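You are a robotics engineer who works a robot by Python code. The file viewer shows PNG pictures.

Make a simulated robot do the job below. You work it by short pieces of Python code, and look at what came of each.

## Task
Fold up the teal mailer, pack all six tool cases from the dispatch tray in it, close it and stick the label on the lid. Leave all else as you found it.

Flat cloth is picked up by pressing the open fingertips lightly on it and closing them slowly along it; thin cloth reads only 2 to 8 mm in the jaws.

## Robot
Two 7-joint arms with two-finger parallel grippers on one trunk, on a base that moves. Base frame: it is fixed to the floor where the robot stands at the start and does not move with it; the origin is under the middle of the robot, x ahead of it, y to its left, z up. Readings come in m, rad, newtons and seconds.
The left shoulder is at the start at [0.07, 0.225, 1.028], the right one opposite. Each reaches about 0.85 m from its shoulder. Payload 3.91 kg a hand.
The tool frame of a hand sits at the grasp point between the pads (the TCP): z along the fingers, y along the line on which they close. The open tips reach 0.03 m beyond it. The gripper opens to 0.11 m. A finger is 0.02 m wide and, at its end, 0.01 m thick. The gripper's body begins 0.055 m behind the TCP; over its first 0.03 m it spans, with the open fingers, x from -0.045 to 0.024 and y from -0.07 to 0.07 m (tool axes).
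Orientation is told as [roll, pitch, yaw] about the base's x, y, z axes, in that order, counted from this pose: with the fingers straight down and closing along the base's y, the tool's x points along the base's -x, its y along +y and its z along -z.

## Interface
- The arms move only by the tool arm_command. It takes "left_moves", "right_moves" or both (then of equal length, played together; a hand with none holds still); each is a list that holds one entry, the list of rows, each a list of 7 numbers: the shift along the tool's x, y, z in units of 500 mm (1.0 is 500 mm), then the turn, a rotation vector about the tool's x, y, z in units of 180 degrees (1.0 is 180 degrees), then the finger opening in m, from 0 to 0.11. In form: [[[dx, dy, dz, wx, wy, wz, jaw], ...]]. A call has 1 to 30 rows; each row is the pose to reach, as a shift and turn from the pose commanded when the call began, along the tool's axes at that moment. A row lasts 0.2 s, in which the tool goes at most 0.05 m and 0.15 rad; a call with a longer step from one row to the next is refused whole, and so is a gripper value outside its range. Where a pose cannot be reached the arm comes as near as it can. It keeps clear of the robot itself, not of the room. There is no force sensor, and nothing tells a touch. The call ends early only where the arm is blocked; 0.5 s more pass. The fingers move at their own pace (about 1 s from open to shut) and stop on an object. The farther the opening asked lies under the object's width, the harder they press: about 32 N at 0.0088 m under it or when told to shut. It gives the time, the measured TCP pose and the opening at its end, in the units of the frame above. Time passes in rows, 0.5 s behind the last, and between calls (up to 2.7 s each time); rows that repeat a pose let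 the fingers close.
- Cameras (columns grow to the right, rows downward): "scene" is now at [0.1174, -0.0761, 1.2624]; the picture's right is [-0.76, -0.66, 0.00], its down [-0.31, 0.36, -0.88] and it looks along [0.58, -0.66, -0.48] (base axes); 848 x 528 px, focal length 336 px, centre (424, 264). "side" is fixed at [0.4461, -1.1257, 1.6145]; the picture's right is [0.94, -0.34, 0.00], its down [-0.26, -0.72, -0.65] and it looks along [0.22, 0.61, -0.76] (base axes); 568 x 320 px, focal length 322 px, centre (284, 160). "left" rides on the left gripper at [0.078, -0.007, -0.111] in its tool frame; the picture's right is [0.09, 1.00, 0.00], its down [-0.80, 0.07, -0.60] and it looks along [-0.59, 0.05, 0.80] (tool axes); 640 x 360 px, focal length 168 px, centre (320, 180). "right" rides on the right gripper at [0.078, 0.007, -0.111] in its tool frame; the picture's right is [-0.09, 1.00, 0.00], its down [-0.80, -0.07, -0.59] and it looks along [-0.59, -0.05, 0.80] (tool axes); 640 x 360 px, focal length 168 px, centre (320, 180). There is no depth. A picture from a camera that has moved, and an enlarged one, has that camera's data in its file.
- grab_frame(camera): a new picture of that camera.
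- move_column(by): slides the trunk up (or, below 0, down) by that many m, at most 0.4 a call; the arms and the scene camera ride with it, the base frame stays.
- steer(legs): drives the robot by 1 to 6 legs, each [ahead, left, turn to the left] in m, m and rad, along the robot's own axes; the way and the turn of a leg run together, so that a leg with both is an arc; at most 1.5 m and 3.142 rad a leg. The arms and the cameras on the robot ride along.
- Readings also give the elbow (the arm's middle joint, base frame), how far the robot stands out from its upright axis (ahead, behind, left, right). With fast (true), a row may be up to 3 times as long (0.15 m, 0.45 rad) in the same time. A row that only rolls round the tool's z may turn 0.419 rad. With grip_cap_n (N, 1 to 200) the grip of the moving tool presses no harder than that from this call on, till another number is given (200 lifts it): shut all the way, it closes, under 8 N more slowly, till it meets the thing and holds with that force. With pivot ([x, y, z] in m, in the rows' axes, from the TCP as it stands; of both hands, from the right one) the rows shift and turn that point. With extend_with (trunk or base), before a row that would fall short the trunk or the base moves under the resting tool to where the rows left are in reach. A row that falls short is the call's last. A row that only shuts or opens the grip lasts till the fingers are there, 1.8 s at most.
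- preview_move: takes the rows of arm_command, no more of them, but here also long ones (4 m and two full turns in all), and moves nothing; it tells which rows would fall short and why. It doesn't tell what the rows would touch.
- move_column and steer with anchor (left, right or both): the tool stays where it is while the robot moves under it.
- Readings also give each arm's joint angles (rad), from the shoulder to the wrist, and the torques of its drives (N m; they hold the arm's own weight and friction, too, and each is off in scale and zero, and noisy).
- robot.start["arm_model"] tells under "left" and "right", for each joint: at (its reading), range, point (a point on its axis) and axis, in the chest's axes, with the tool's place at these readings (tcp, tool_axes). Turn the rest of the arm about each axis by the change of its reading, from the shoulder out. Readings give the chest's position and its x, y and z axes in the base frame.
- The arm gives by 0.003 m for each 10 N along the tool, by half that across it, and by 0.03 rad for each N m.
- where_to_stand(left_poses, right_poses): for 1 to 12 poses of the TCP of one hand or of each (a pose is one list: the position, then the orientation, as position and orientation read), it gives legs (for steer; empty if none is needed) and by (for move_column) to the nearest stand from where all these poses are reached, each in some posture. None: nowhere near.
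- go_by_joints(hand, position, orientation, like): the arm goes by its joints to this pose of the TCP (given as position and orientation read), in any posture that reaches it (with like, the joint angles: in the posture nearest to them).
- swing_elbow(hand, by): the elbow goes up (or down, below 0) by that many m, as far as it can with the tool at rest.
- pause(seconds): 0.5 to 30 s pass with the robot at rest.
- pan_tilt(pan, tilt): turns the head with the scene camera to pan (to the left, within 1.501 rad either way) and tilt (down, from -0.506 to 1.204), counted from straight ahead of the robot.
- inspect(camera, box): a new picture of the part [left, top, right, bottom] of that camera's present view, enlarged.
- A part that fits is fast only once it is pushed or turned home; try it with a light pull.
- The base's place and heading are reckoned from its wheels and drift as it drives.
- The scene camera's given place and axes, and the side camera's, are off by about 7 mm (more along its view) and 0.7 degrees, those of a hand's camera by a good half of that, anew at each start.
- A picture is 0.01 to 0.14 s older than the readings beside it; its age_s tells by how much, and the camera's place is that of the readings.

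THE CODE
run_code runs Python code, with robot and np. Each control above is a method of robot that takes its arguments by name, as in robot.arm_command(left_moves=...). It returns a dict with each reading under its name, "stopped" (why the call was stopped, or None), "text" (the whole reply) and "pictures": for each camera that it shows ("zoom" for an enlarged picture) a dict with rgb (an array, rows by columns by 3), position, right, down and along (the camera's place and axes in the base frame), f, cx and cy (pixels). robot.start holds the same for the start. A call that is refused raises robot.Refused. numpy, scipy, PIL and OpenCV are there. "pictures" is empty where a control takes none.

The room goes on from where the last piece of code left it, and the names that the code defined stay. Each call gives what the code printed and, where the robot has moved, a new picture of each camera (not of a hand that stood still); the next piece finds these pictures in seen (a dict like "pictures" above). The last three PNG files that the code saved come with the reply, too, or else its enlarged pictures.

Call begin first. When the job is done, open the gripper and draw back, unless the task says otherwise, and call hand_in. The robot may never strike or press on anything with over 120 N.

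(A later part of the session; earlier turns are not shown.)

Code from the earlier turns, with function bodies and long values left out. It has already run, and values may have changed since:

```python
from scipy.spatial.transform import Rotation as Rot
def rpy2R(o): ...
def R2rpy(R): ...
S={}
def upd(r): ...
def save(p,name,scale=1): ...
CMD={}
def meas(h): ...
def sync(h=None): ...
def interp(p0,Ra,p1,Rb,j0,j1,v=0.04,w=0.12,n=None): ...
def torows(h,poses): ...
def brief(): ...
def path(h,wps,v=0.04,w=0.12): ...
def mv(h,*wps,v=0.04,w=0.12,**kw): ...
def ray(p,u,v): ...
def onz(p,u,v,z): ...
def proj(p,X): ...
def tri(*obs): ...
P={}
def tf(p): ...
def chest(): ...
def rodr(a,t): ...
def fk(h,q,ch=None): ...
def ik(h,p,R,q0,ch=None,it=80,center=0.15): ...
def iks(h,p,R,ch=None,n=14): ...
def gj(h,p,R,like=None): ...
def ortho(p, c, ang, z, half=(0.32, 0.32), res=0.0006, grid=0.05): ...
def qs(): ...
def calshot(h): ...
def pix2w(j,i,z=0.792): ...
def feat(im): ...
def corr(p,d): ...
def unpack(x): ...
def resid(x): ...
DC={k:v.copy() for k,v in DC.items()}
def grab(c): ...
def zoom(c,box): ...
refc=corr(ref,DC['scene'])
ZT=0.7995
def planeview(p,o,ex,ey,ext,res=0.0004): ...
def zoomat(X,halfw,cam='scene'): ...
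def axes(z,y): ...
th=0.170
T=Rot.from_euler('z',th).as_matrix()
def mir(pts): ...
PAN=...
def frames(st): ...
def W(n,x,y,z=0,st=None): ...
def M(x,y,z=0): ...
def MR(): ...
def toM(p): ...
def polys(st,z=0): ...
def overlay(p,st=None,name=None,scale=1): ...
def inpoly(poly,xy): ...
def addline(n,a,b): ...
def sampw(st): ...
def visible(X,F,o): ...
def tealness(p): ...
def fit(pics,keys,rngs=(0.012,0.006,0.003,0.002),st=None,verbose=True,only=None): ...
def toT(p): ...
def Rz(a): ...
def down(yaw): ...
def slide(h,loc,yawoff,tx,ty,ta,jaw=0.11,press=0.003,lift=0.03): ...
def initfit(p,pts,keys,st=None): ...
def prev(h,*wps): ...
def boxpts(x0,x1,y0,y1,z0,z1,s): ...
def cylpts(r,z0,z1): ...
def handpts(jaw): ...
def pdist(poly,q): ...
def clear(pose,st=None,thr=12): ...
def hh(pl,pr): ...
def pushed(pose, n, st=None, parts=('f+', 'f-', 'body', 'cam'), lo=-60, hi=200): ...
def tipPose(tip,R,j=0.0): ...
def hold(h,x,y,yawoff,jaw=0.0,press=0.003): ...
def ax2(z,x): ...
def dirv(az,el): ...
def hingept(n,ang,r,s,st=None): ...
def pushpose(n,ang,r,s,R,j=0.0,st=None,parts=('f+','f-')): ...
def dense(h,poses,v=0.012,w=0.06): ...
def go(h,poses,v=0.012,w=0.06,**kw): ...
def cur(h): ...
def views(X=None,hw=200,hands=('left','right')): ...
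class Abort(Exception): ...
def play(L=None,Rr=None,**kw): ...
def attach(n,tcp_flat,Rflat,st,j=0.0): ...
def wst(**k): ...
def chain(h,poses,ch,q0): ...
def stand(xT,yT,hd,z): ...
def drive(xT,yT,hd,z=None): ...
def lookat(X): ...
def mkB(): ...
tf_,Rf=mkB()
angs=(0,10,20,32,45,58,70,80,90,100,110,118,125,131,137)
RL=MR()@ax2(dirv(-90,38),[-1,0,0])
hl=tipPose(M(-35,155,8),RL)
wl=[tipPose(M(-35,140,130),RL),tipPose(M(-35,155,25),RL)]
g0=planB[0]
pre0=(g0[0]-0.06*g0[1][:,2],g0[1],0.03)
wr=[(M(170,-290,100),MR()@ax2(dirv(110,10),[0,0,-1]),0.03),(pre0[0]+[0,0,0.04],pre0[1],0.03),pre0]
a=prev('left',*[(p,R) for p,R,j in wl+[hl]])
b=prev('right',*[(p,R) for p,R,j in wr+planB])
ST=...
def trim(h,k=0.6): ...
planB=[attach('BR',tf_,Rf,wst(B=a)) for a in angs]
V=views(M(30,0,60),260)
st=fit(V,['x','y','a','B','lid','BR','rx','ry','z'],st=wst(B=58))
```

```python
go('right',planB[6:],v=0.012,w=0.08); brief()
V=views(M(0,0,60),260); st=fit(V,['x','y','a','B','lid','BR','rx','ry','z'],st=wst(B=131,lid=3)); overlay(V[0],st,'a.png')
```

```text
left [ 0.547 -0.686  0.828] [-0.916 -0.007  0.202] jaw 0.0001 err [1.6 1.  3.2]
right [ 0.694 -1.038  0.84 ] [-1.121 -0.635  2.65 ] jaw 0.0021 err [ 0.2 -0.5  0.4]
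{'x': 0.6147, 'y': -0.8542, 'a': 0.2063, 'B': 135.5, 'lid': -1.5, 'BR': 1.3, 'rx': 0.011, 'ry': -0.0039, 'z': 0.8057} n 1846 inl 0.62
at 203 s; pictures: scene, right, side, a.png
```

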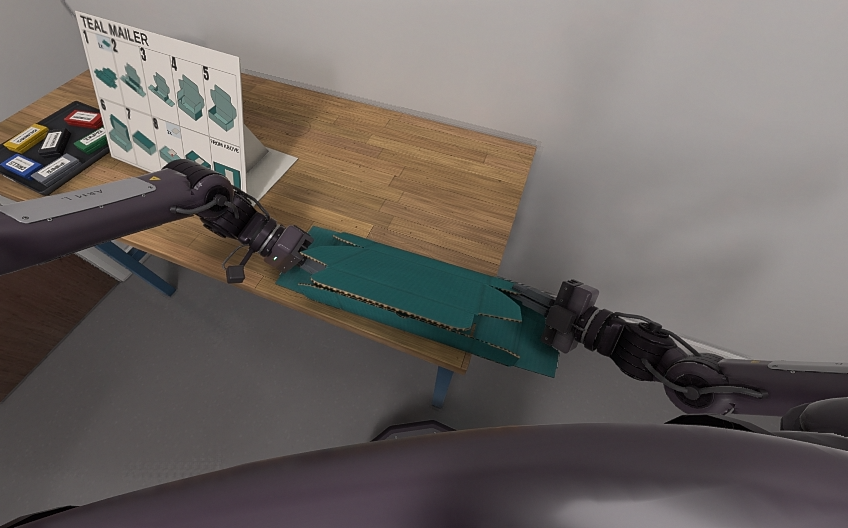

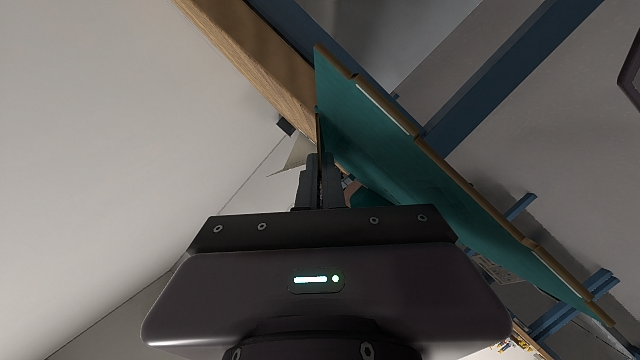

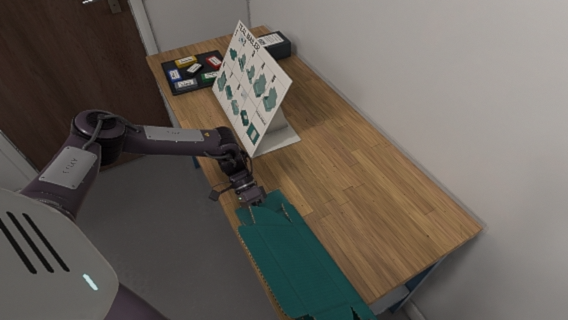

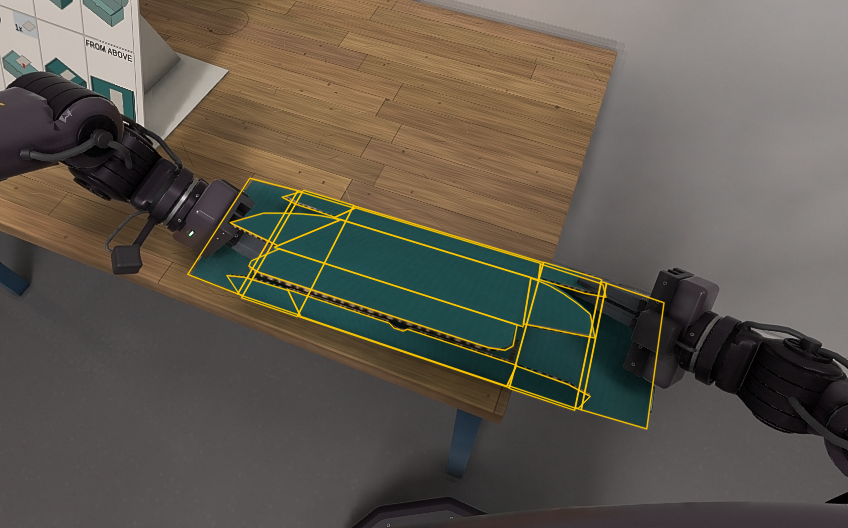

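```python
go('right',planB[8:-1][::-1],v=0.012,w=0.08); mv('right',(None,None,0.03)); robot.pause(seconds=1)
V=views(M(30,0,100),280); st=fit(V,['x','y','a','B','lid','BR','F'],st=wst(B=88,lid=0)); overlay(V[0],st,'a.png')
```

```text
{'x': 0.6157, 'y': -0.8541, 'a': 0.2026, 'B': 89.6, 'lid': -0.3, 'BR': 1.2, 'F': 89.9} n 2016 inl 0.64
at 207 s; pictures: scene, right, side, a.png
```

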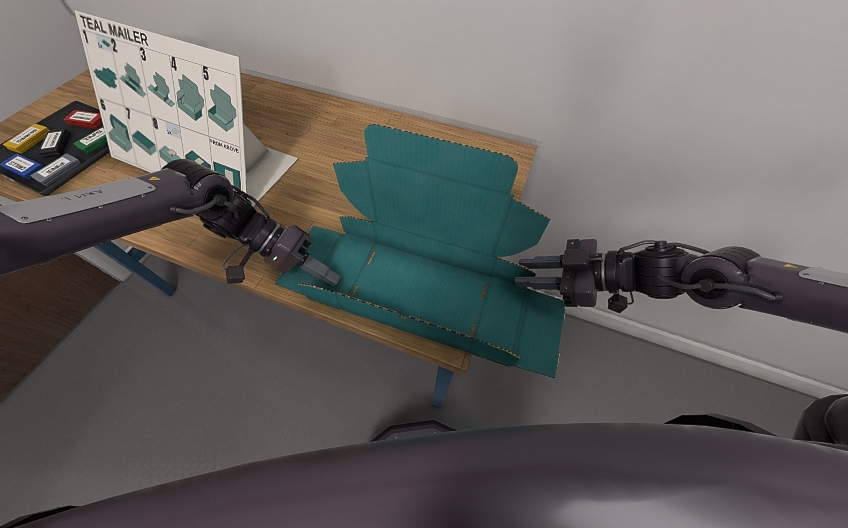

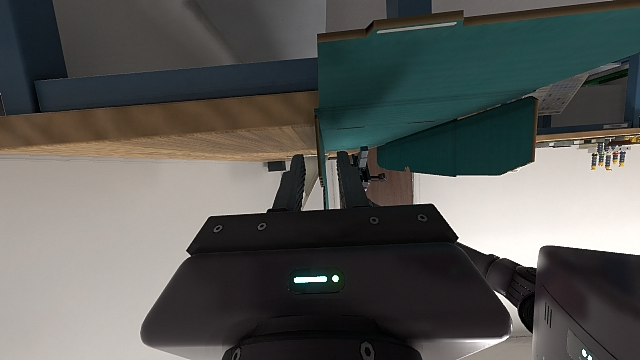

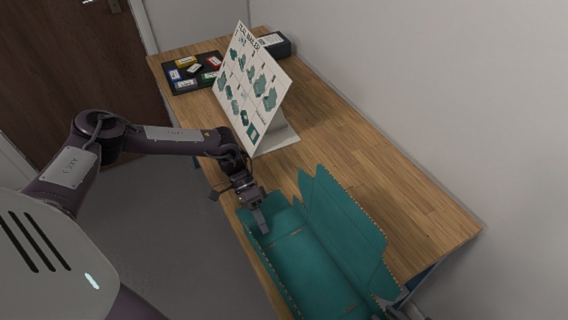

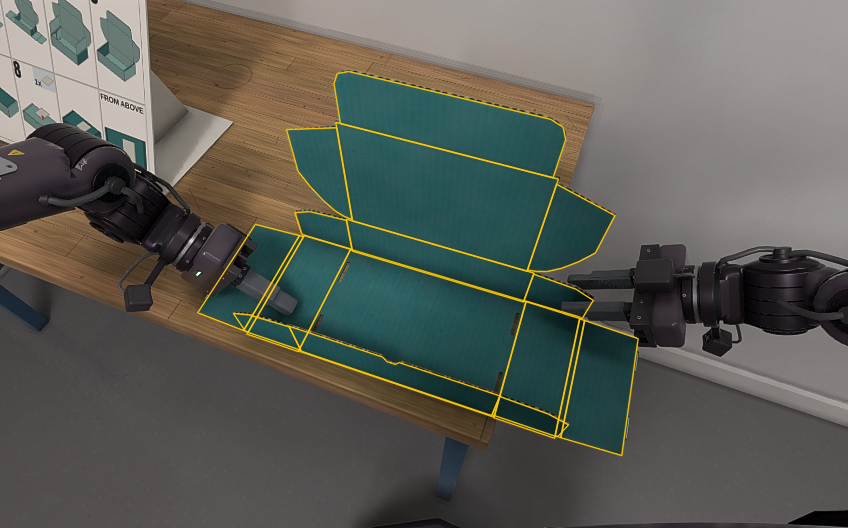

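```python
ST=dict(st); ST.update(BR=0.,lid=0.)
def chk(h,poses,sts=None,thr=8,ign=()):
    bad={}
    for i,ps in enumerate(poses):
        for k,v in clear(ps,sts[i] if sts else None,thr).items():
            if k not in ign and (k not in bad or v<bad[k][0]): bad[k]=(v,i)
    print('chk',h,bad); return bad
def pv(h,poses): return prev(h,*[(p,R) for p,R,j in poses])
wl=[tipPose(M(-35,160,40),RL),tipPose(M(-20,150,110),RL),(M(0,50,130),down(ST['a']-np.pi/2),0.085),(M(0,50,45),down(ST['a']-np.pi/2),0.085)]
chk('left',dense('left',wl,0.02,0.1)); pv('left',wl)
def earplan(n,angs,azs,el=45,z=27,r=57,xd=(0,0,-1)):
    s=PAN[n][2][0]*np.sign(PAN[n][3][0][0])*(81.3+z)
    return [pushpose(n,a,r,s,MR()@ax2(dirv(az,el),xd)) for a,az in zip(angs,azs)]
eangs=(0,15,30,45,60,75,90,105,118,126,132)
pBR=earplan('BR',eangs,np.linspace(90,55,len(eangs)))
for a,ps in zip(eangs,pBR): print(a,toM(ps[0]+0.03*ps[1][:,2]),pushed(ps,'BR'),clear(ps,wst(BR=a)),hh(wl[-1],ps))
pFR=earplan('FR',eangs,np.linspace(85,90,len(eangs)))
for a,ps in zip(eangs,pFR): print(a,toM(ps[0]+0.03*ps[1][:,2]),pushed(ps,'FR'),clear(ps,wst(BR=88,FR=a)),hh(wl[-1],ps))
```

```text
chk left {}
PREV every row is in reach
0 [  96.9 -177.4   25.7] (0.0, 69, -138) {'f+:BR': 0.0} 201
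15 [  79.5 -179.5   25.8] (14.9, 70, -136) {'f+:BR': 0.0, 'f-:BR': 10.1} 197
30 [  65.3 -177.2   25.9] (29.9, 53, -115) {'f+:BR': 0.0, 'f-:BR': 9.2} 191
45 [  51.9 -171.2   26. ] (45.0, 55, -115) {'f+:BR': 0.0, 'f-:BR': 8.2} 182
60 [  40.1 -161.7   26.1] (60.0, 58, -115) {'f+:BR': 0.0, 'f-:BR': 6.9} 172
75 [  31.1 -149.1   26.1] (75.0, 60, -115) {'f+:BR': 0.0, 'f-:BR': 5.4} 160
90 [  25.6 -134.    26.2] (90.0, 63, -115) {'f+:BR': 0.0, 'f-:BR': 3.6} 146
105 [  24.7 -117.5   26.2] (105.0, 65, -115) {'f+:BR': 0.0, 'f-:BR': 1.6} 131
118 [  27.8 -103.4   26.2] (118.0, 66, -115) {'f+:BR': 0.0, 'f-:BR': 0.0} 119
126 [ 30.6 -96.8  26.1] (125.9, 47, -115) {'f+:BR': 0.8, 'f-:BR': 0.0} 111
132 [ 33.4 -91.9  26.1] (132.1, 47, -115) {'f+:BR': 1.1, 'f-:BR': 0.0} 101
0 [ -95.5 -177.7   25.8] (-0.0, 68, 136) {'f-:FR': 0.0} 201
15 [ -79.5 -179.5   25.8] (15.0, 52, 115) {'f+:FR': 9.3, 'f-:FR': 0.0} 198
30 [ -65.3 -177.2   25.8] (30.0, 55, 115) {'f+:FR': 8.2, 'f-:FR': 0.0} 192
45 [ -51.5 -171.    25.8] (45.0, 58, 115) {'f+:FR': 6.6, 'f-:FR': 0.0} 184
60 [ -39.2 -160.9   25.8] (60.0, 61, 115) {'f+:FR': 4.5, 'f-:FR': 0.0} 174
75 [ -29.8 -146.9   25.8] (75.0, 64, 115) {'f+:FR': 2.1, 'f-:FR': 0.0} 160
90 [ -25.  -131.2   25.9] (89.9, 47, 115) {'f+:FR': 0.0, 'f-:FR': 0.4} 146
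105 [ -24.5 -118.5   25.9] (105.0, 48, 115) {'f+:FR': 0.0, 'f-:FR': 2.8} 135
118 [ -26.4 -107.2   25.8] (118.0, 50, 115) {'f+:FR': 0.0, 'f-:FR': 4.8} 126
126 [ -28.8 -100.3   25.8] (126.0, 52, 115) {'f+:FR': 0.0, 'f-:FR': 5.9} 120
132 [-31.3 -95.2  25.8] (132.0, 53, 115) {'f+:FR': 0.0, 'f-:FR': 6.7} 116
at 207 s; pictures: scene, side
```

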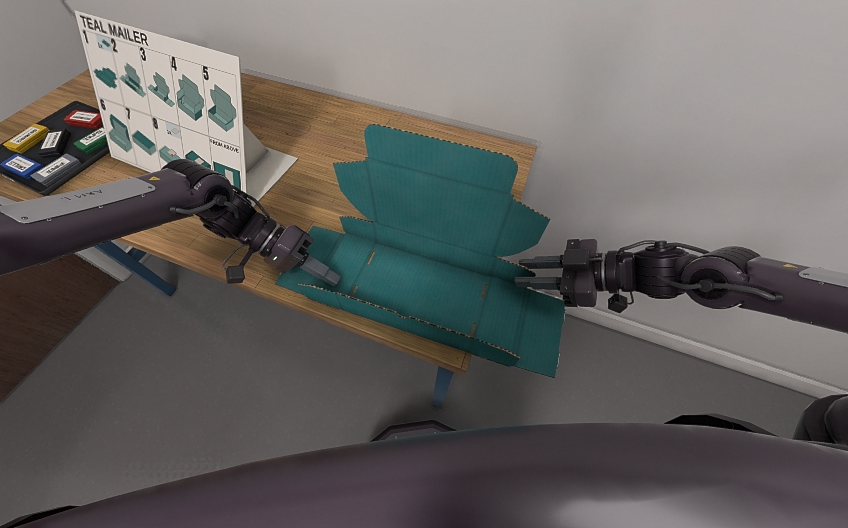

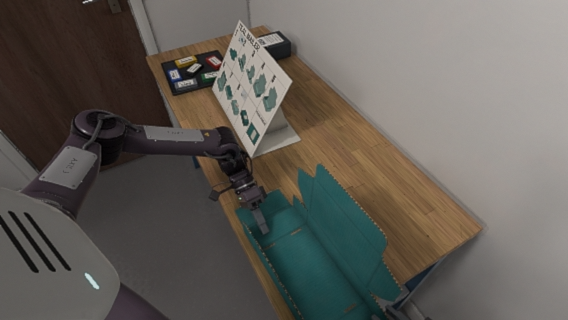

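```python
def shift(ps,d): return (ps[0]+MR()@np.array(d)/1000,ps[1],ps[2])
def backoff(ps,d): return (ps[0]-ps[1][:,2]*d/1000,ps[1],ps[2])
def withjaw(ps,j): return (ps[0],ps[1],j)
go('right',[backoff(cur('right'),60)],v=0.02)
go('left',wl[:1],v=0.012); go('left',wl[1:],v=0.03,w=0.12); trim('left')
go('left',[(M(0,50,26),wl[-1][1],0.085)],v=0.008)
wr=[shift(pBR[0],[12,-45,10]),shift(pBR[0],[12,0,0])]
chk('right',dense('right',wr,0.02,0.1)); assert pv('right',wr+pBR)
go('right',wr,v=0.025,w=0.1); trim('right')
go('right',pBR,v=0.012,w=0.08)
V=views(M(30,0,60),240); st=fit(V,['x','y','a','B','BR'],st=wst(BR=132)); overlay(V[0],st,'a.png')
go('right',pBR[4:-1][::-1],v=0.015,w=0.08)
V=views(M(30,0,60),240); st=fit(V,['x','y','a','B','BR'],st=wst(BR=87)); overlay(V[0],st,'b.png')
```

```text
chk right {}
PREV every row is in reach
{'x': 0.6157, 'y': -0.8541, 'a': 0.2001, 'B': 89.2, 'BR': 130.0} n 1277 inl 0.71
{'x': 0.6155, 'y': -0.8544, 'a': 0.2032, 'B': 88.1, 'BR': 87.9} n 1215 inl 0.76
at 225 s; pictures: scene, right, left, side, a.png, b.png
```

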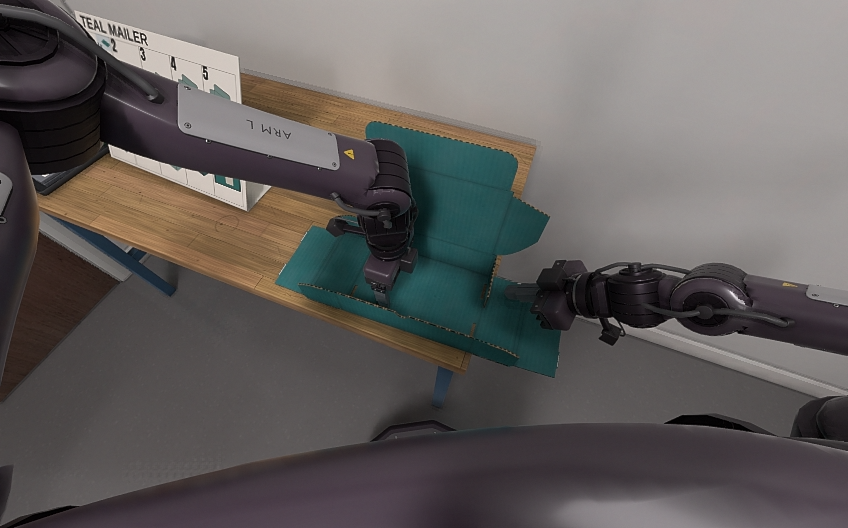

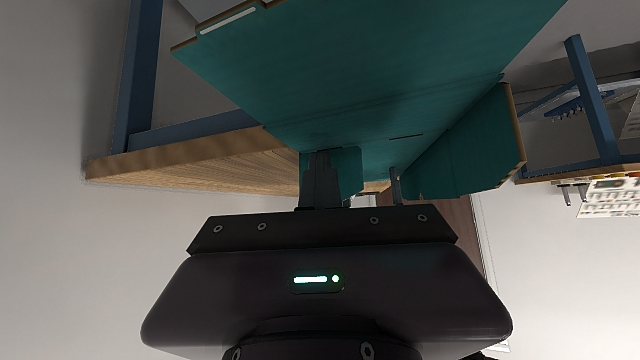

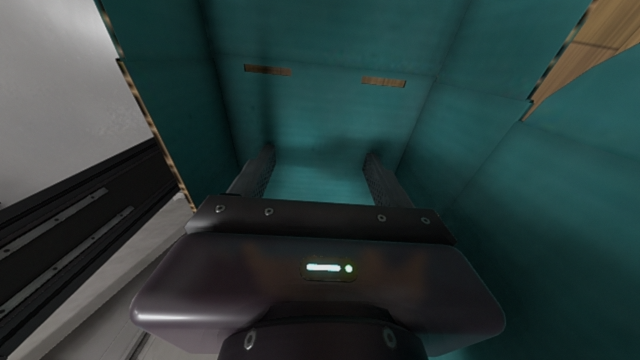

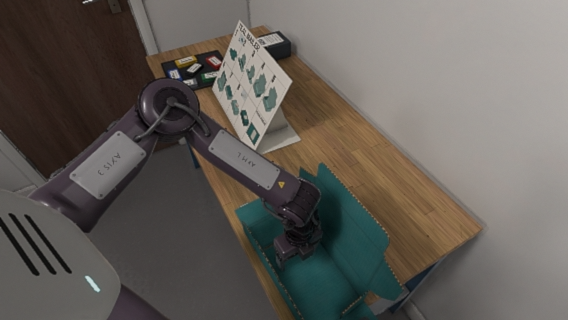

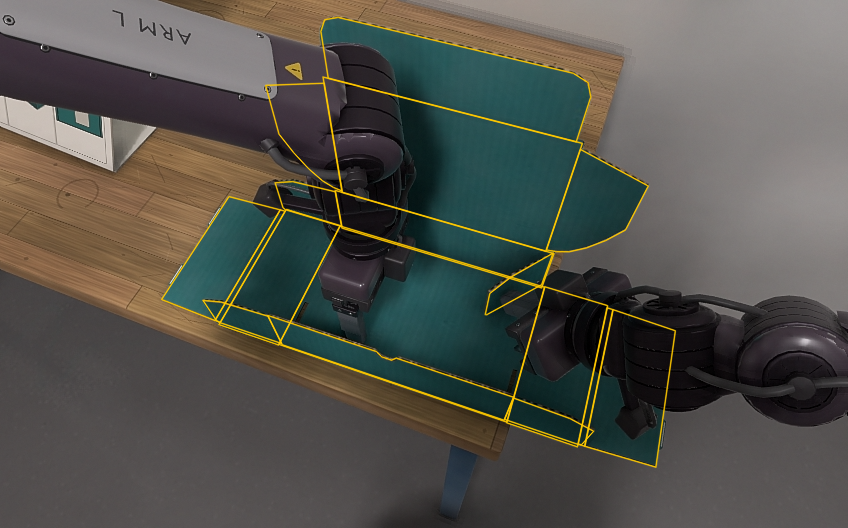

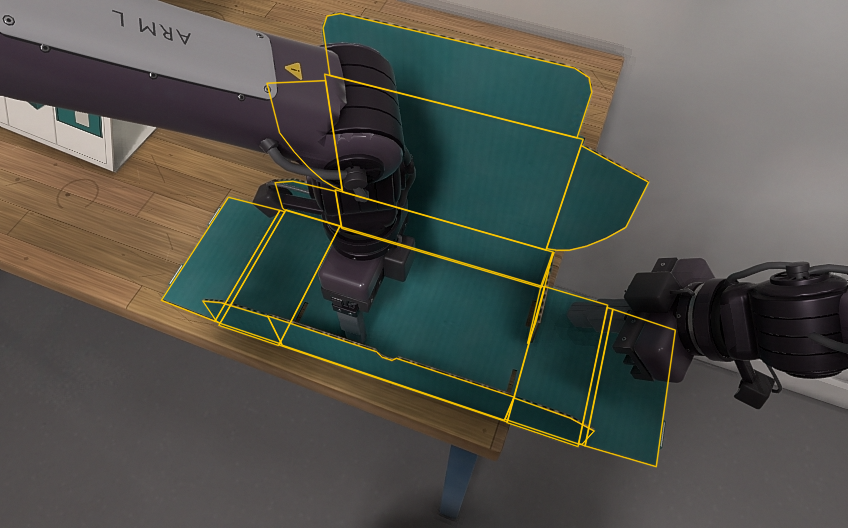

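```python
ST=dict(st)
eangs=(0,15,30,45,60,75,90,105,118,126,134)
pFR=earplan('FR',eangs,np.linspace(85,90,len(eangs)))
wr=[shift(cur('right'),[0,-65,10]),shift(pFR[0],[-12,-50,10]),shift(pFR[0],[-12,0,0])]
chk('right',dense('right',wr,0.02,0.1)); assert pv('right',wr+pFR)
go('right',wr,v=0.025,w=0.1); trim('right')
go('right',pFR,v=0.012,w=0.08)
V=views(M(0,-60,30),160); st=fit(V,['x','y','a','F','FR'],st=wst(FR=132)); overlay(V[0],st,'a.png')
go('right',pFR[4:-1][::-1],v=0.015,w=0.08); go('right',[shift(cur('right'),[10,-30,40])],v=0.02)
V=views(M(0,-60,30),160); st=fit(V,['x','y','a','B','BR','F','FR'],st=wst(FR=87)); save(V[0],'b.png')
```

```text
chk right {}
PREV every row is in reach
{'x': 0.616, 'y': -0.8545, 'a': 0.2064, 'F': 91.8, 'FR': 132.3} n 1112 inl 0.76
{'x': 0.6158, 'y': -0.8545, 'a': 0.2045, 'B': 88.1, 'BR': 87.8, 'F': 87.8, 'FR': 84.1} n 1345 inl 0.7
at 234 s; pictures: scene, right, side, a.png, b.png
```

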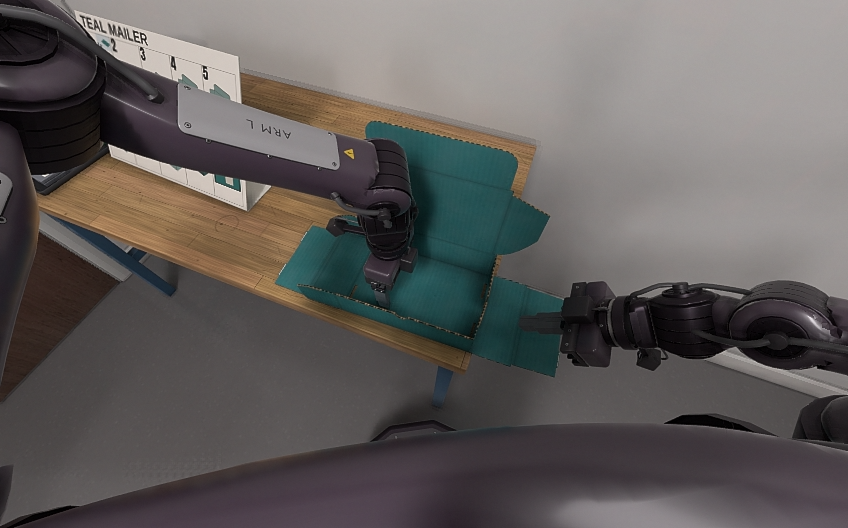

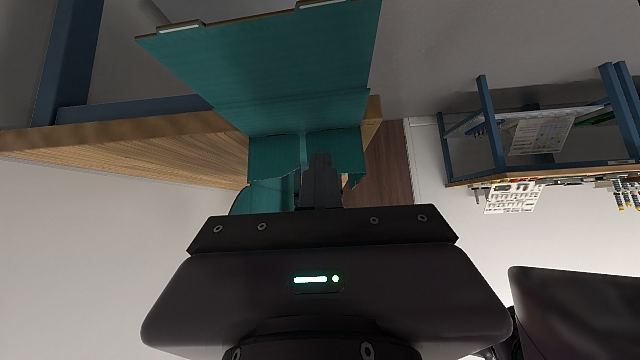

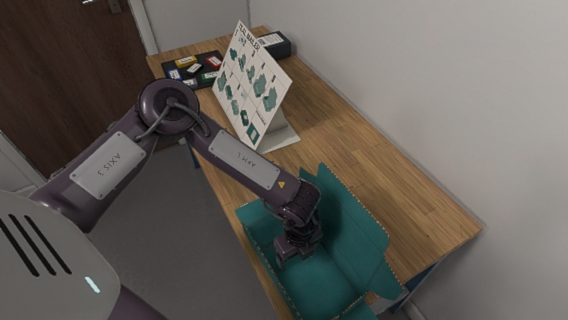

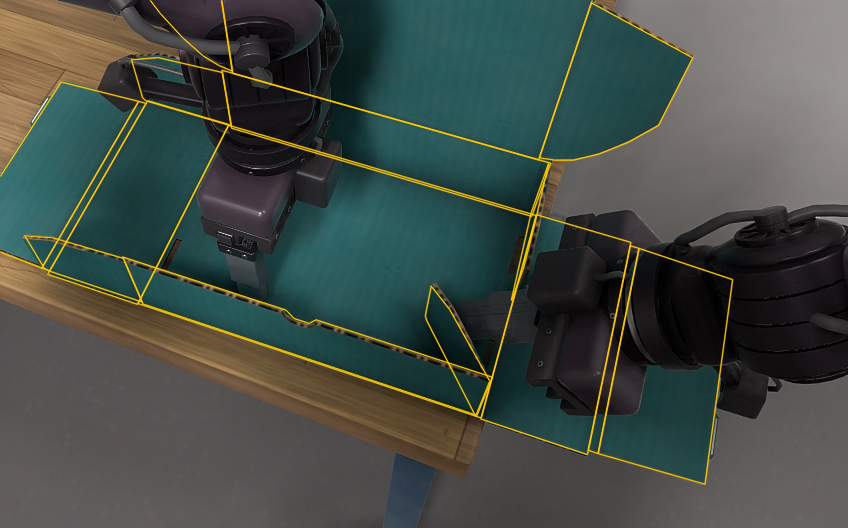

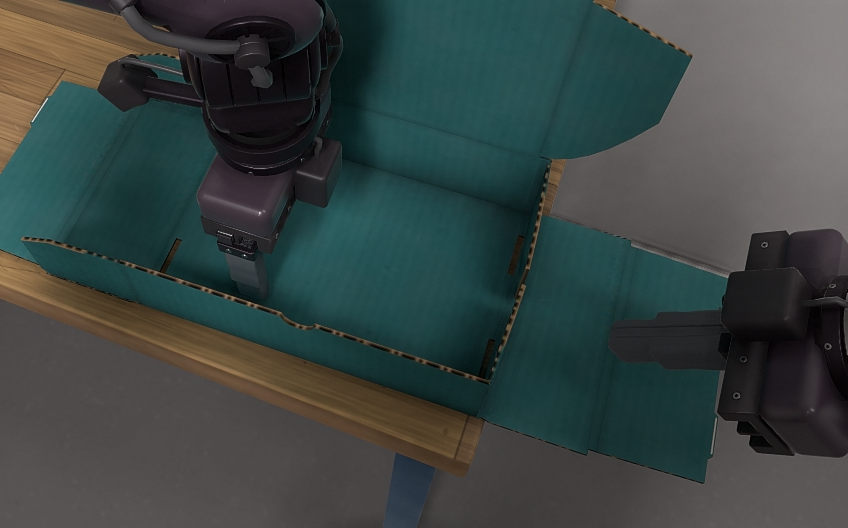

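```python
ST=dict(st); ST.update(BR=86.,FR=85.)
mv('left',(CMD['left'][0]+[0,0,0.02],),v=0.01)
go('left',[(M(0,50,130),CMD['left'][1],0.0),(M(-90,110,170),CMD['left'][1],0.0)],v=0.035)
go('right',[(M(-30,-290,170),MR()@ax2(dirv(90,60),[0,0,-1]),0.0)],v=0.035,w=0.12)
drive(0.05,-0.97,0.1,1.24); lookat(M(0,60,30)); brief(); qs()
V=views(M(30,0,60),260); ST=fit(V,['x','y','a','F','B','BR','FR']); overlay(V[0],ST,'a.png'); P['b1']=grab('scene')
```

```text
NOTE: None ['right hand out of reach, approached as far as the arm can: row 4 (row 4: joint 4, 5 at its end (1 is at the shoulder); short by 0.029 m and 0.07 rad)']
left [ 0.505 -0.763  0.972] [ 0.003  0.006 -1.365] jaw 0.0001 err [ 0.2  2.1 -0. ]
right [ 0.642 -1.125  0.951] [ 0.005 -0.589  1.757] jaw 0.0001 err [0. 0. 0.]
qL [ 2.204  0.454 -2.168  2.117 -1.038  0.33   1.124] qR [ 2.26   2.255 -2.15   2.515 -1.452  0.133  0.874]
Traceback (most recent call last):
  File "code43", line 5, in <module>
    go('right',[(M(-30,-290,170),MR()@ax2(dirv(90,60),[0,0,-1]),0.0)],v=0.035,w=0.12)
    ~~^^^^^^^^^^^^^^^^^^^^^^^^^^^^^^^^^^^^^^^^^^^^^^^^^^^^^^^^^^^^^^^^^^^^^^^^^^^^^^^
  File "code28", line 20, in go
    s=dense(h,poses,v,w); return play(L=s,**kw) if h=='left' else play(Rr=s,**kw)
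                                                                  ~~~~^^^^^^^^^^^
  File "code32", line 5, in play
    if not _play(L,Rr,**kw): brief(); qs(); raise Abort()
                                            ^^^^^^^^^^^^^
Abort
at 240 s; pictures: scene, right, left, side
```

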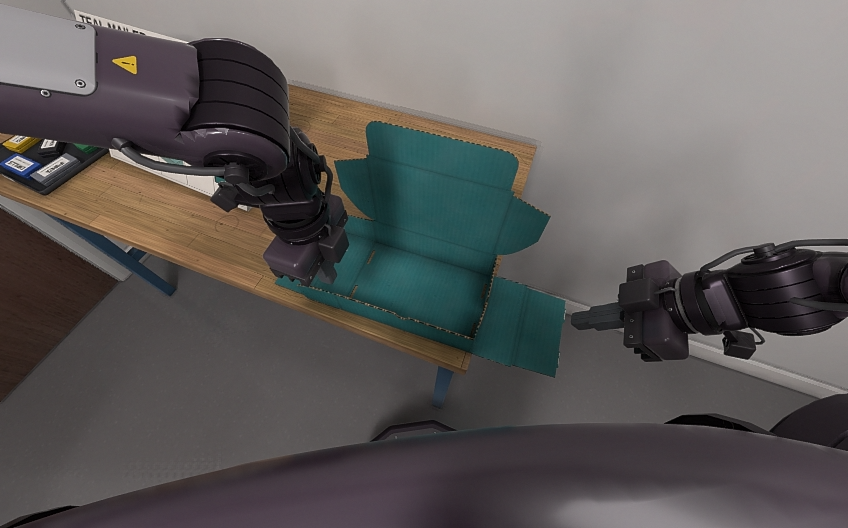

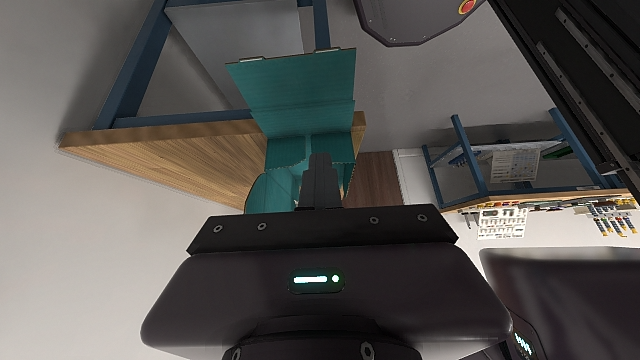

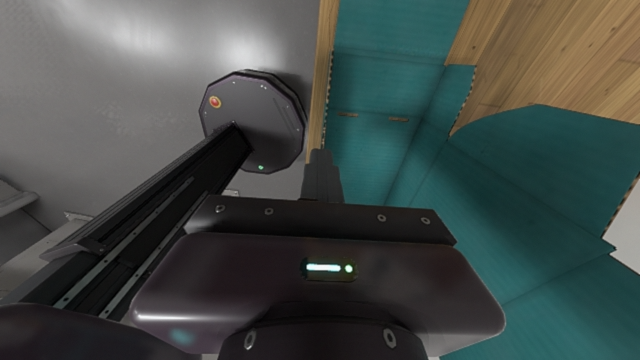

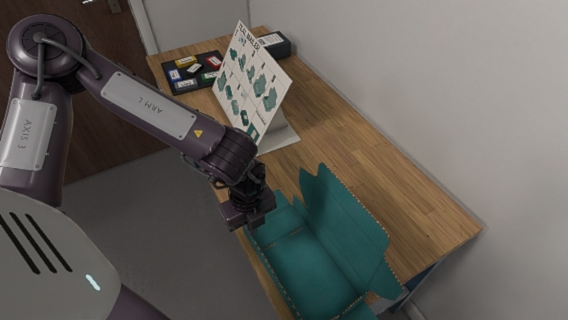

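```python
drive(0.05,-0.97,0.1,1.25); lookat(M(0,60,30)); brief(); qs()
V=views(M(30,0,60),260); ST=fit(V,['x','y','a','F','B','BR','FR']); overlay(V[0],ST,'a.png'); P['b1']=grab('scene')
m0=corr(P['s1'],DC['scene']); sd=corr(P['side0'],DC['side'])
for n,a,b in (('botR',(509,314),(251,157)),('topR',(479,167),(292,82))): print(n,toT(tri((m0,*a),(sd,*b))[0]))
print('foot',toT(onz(refc,110,212,ZT)),toT(onz(refc,88,382,ZT)))
```

```text
stand [ 0.049 -0.972  0.   ] 0.10600000000000001 1.2505
left [ 0.565 -0.752  1.012] [ 0.006  0.    -1.75 ] jaw 0.0001 err [-0.7 -0.9 -0.2]
right [ 0.557 -1.138  0.991] [ 0.004 -0.588  1.372] jaw 0.0001 err [-0.2  0.4  0.4]
qL [ 2.203  0.461 -2.168  2.121 -1.038  0.328  1.121] qR [ 2.262  2.253 -2.152  2.515 -1.452  0.134  0.876]
{'x': 0.6144, 'y': -0.8511, 'a': 0.2121, 'F': 87.6, 'B': 88.0, 'BR': 84.4, 'FR': 82.9} n 1845 inl 0.65
botR [ 0.503 -0.507  0.802]
topR [ 0.653 -0.523  1.063]
foot [ 0.699 -0.519  0.799] [ 0.509 -0.509  0.799]
at 245 s; pictures: scene, right, left, side, a.png
```

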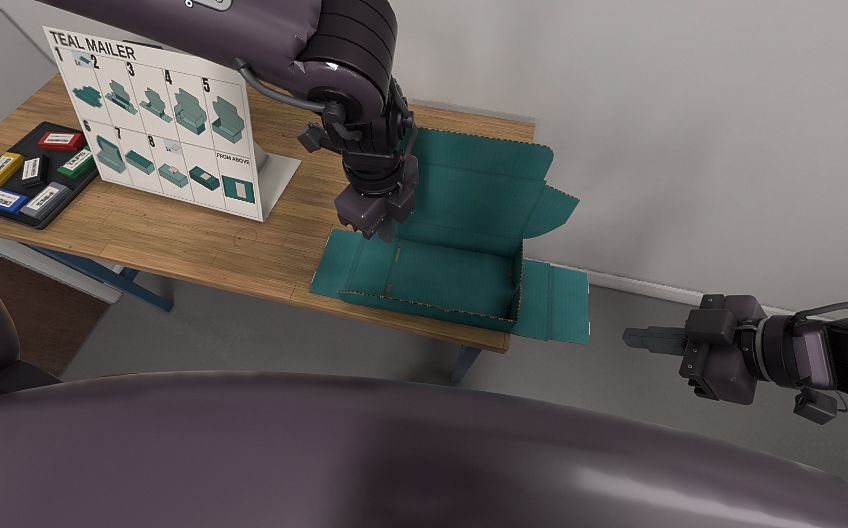

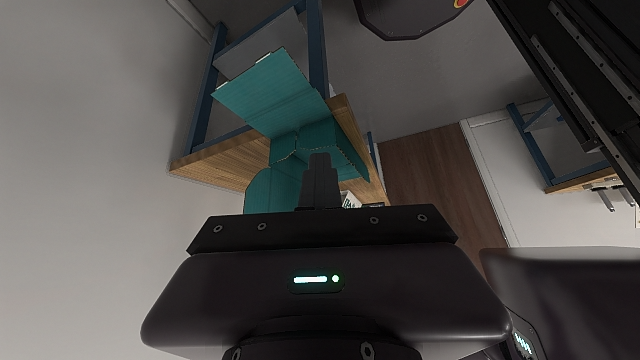

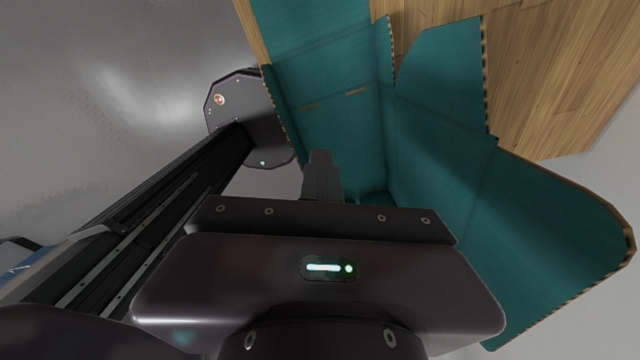

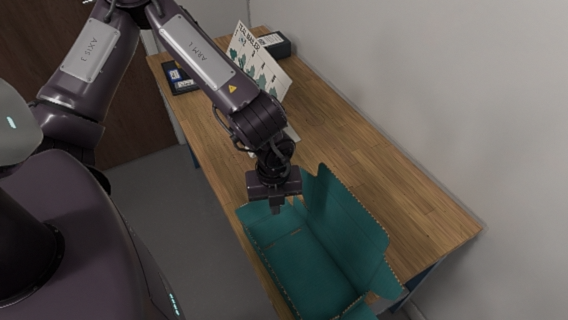

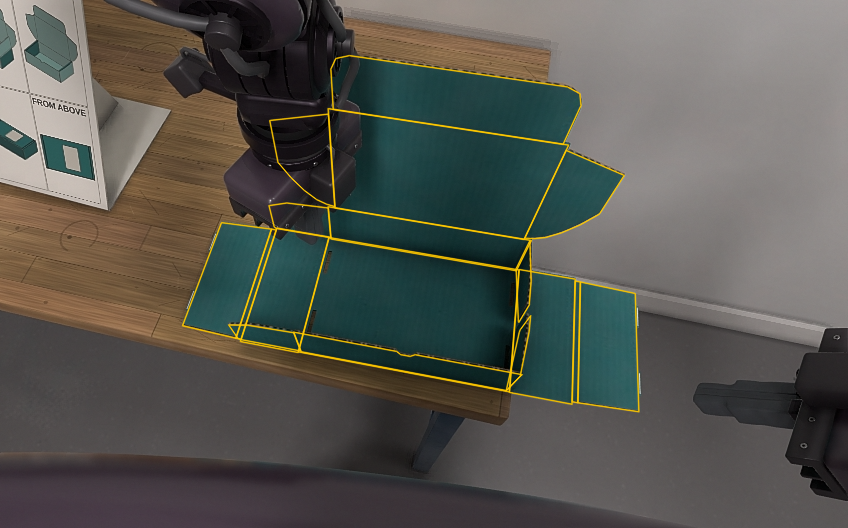

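```python
_clear=clear
def clear(pose,st=None,thr=12):
    out=_clear(pose,st,thr); X=(np.vstack(list(handpts(pose[2]).values()))@pose[1].T+pose[0])@T
    xf=0.503+(np.clip(X[:,2],0.8,1.065)-0.8)*0.57
    e=np.c_[np.maximum(np.maximum(xf-X[:,0],X[:,0]-0.71),0)*0.87,np.maximum(np.maximum(-0.523-X[:,1],X[:,1]+0.09),0),np.maximum(X[:,2]-1.065,0)]
    d=np.linalg.norm(e,axis=1).min()*1000
    if d<thr+15: out['BOARD']=round(float(d),1)
    return out
eangs=(0,15,30,45,60,75,90,105,118,126,135)
pBL=earplan('BL',eangs,np.linspace(-88,-55,len(eangs)),el=48)
wl=[(M(-10,190,150),down(ST['a']-np.pi/2),0),tipPose(M(40,215,100),pBL[0][1]),shift(pBL[0],[14,30,70]),shift(pBL[0],[14,12,25]),shift(pBL[0],[12,0,0])]
Rh=down(ST['a']+np.pi/2)
wr=[(M(-20,-150,160),Rh,0.085),(M(0,-45,130),Rh,0.085),(M(0,-45,45),Rh,0.085)]
chk('left',dense('left',wl,0.02,0.1)); chk('right',dense('right',wr,0.02,0.1)); chk('left',pBL,[wst(BL=a) for a in eangs]); print(hh(pBL[-1],wr[-1]))
a=pv('left',wl+pBL); b=pv('right',wr)
```

```text
chk left {}
chk right {}
chk left {'f-:BL': (0.0, 0), 'f+:BL': (0.0, 8)}
90
PREV every row is in reach
PREV every row is in reach
at 245 s; pictures: scene, side
```

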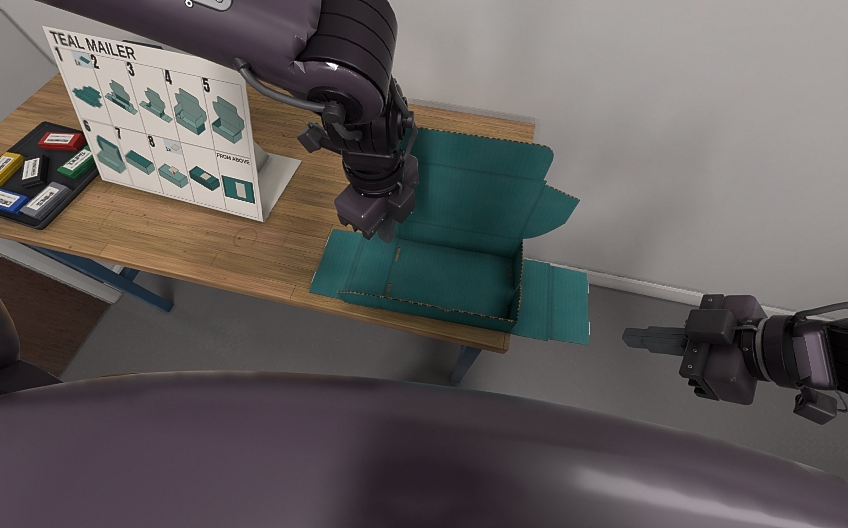

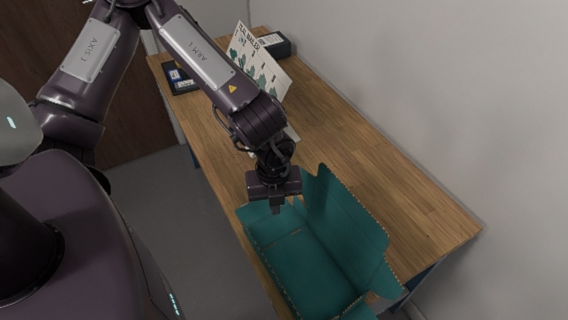

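```python
go('left',wl,v=0.025,w=0.1); trim('left')
go('right',wr,v=0.03,w=0.12); trim('right'); go('right',[(M(0,-45,26),Rh,0.085)],v=0.008)
go('left',pBL,v=0.012,w=0.08)
V=views(M(30,60,60),200); st=fit(V,['x','y','a','B','BL'],st=wst(BL=133))
go('left',pBL[4:-1][::-1],v=0.015,w=0.08)
V=views(M(30,60,60),200); st=fit(V,['x','y','a','B','BL'],st=wst(BL=87)); overlay(V[0],st,'b.png'); brief()
```

```text
{'x': 0.6147, 'y': -0.851, 'a': 0.2118, 'B': 85.9, 'BL': 133.2} n 1465 inl 0.74
{'x': 0.6147, 'y': -0.851, 'a': 0.2118, 'B': 85.9, 'BL': 88.2} n 1388 inl 0.72
left [ 0.61  -0.667  0.851] [-0.002 -0.739 -1.09 ] jaw 0.0001 err [-1.1 -0.5 -1. ]
right [ 0.625 -0.893  0.833] [0.002 0.001 1.786] jaw 0.085 err [0.7 1.7 5.3]
at 261 s; pictures: scene, right, left, side, b.png
```

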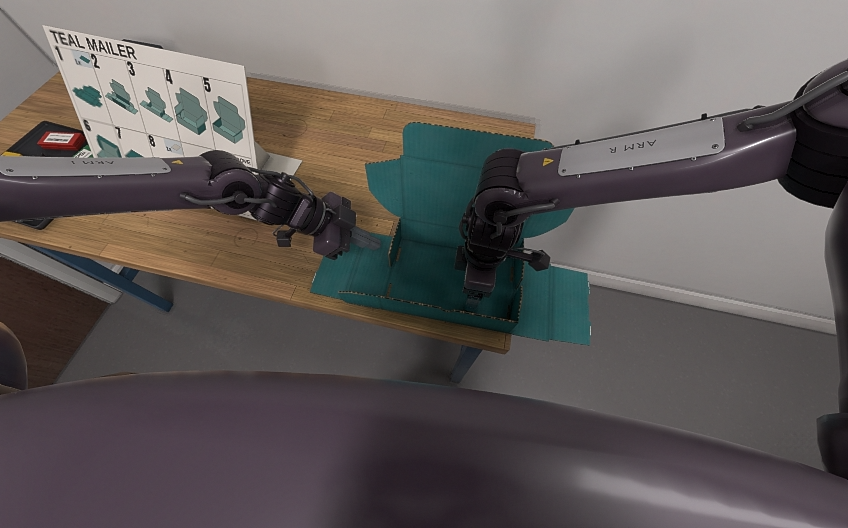

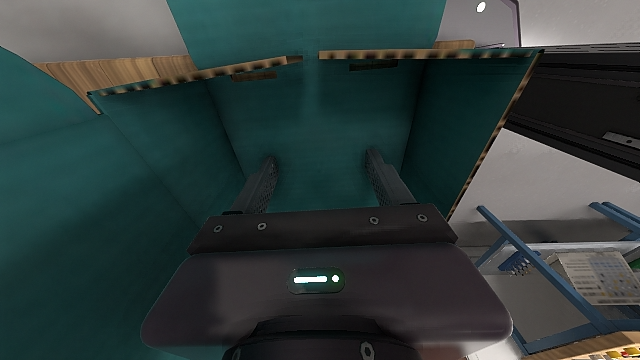

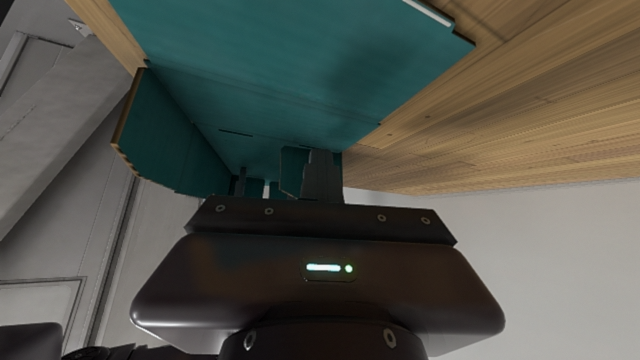

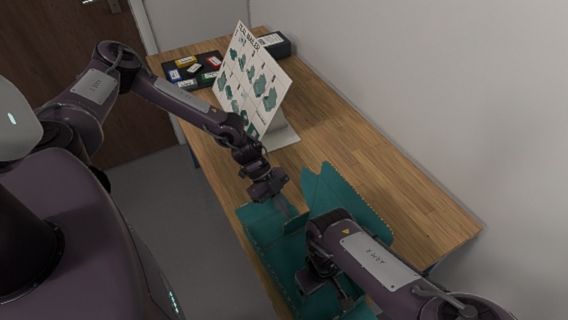

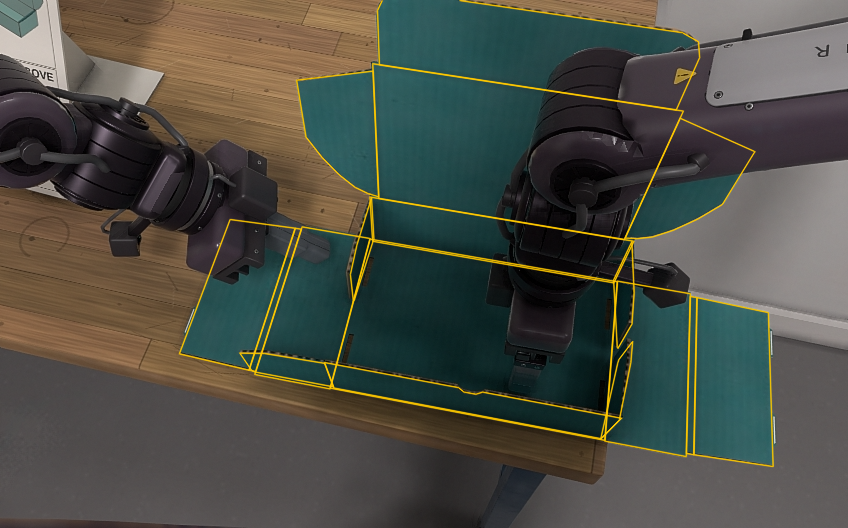

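```python
ST=dict(st)
eangs=(0,15,30,45,60,75,90,105,118,126,137)
pFL=earplan('FL',eangs,np.linspace(-85,-90,len(eangs)))
wl=[shift(cur('left'),[-10,25,10]),shift(pFL[0],[50,50,10]),shift(pFL[0],[-12,50,10]),shift(pFL[0],[-12,0,0])]
chk('left',dense('left',wl,0.02,0.1)); assert pv('left',wl+pFL)
go('left',wl,v=0.025,w=0.1); trim('left')
go('left',pFL,v=0.012,w=0.08)
V=views(M(0,60,30),160); st=fit(V,['x','y','a','F','FL'],st=wst(FL=135))
go('left',pFL[4:-1][::-1],v=0.015,w=0.08); go('left',[shift(cur('left'),[10,20,60])],v=0.02)
V=views(M(0,0,60),200); st=fit(V,['x','y','a','B','BR','F','FR','FL','BL'],st=wst(FL=87)); overlay(V[0],st,'a.png'); overlay(V[2],st,'b.png',1.5)
```

```text
chk left {}
PREV every row is in reach
{'x': 0.6147, 'y': -0.8508, 'a': 0.2119, 'F': 89.3, 'FL': 136.8} n 1334 inl 0.72
{'x': 0.6147, 'y': -0.8508, 'a': 0.2105, 'B': 86.1, 'BR': 87.0, 'F': 89.3, 'FR': 86.6, 'FL': 91.7, 'BL': 88.1} n 1460 inl 0.72
at 271 s; pictures: scene, left, side, a.png, b.png
```

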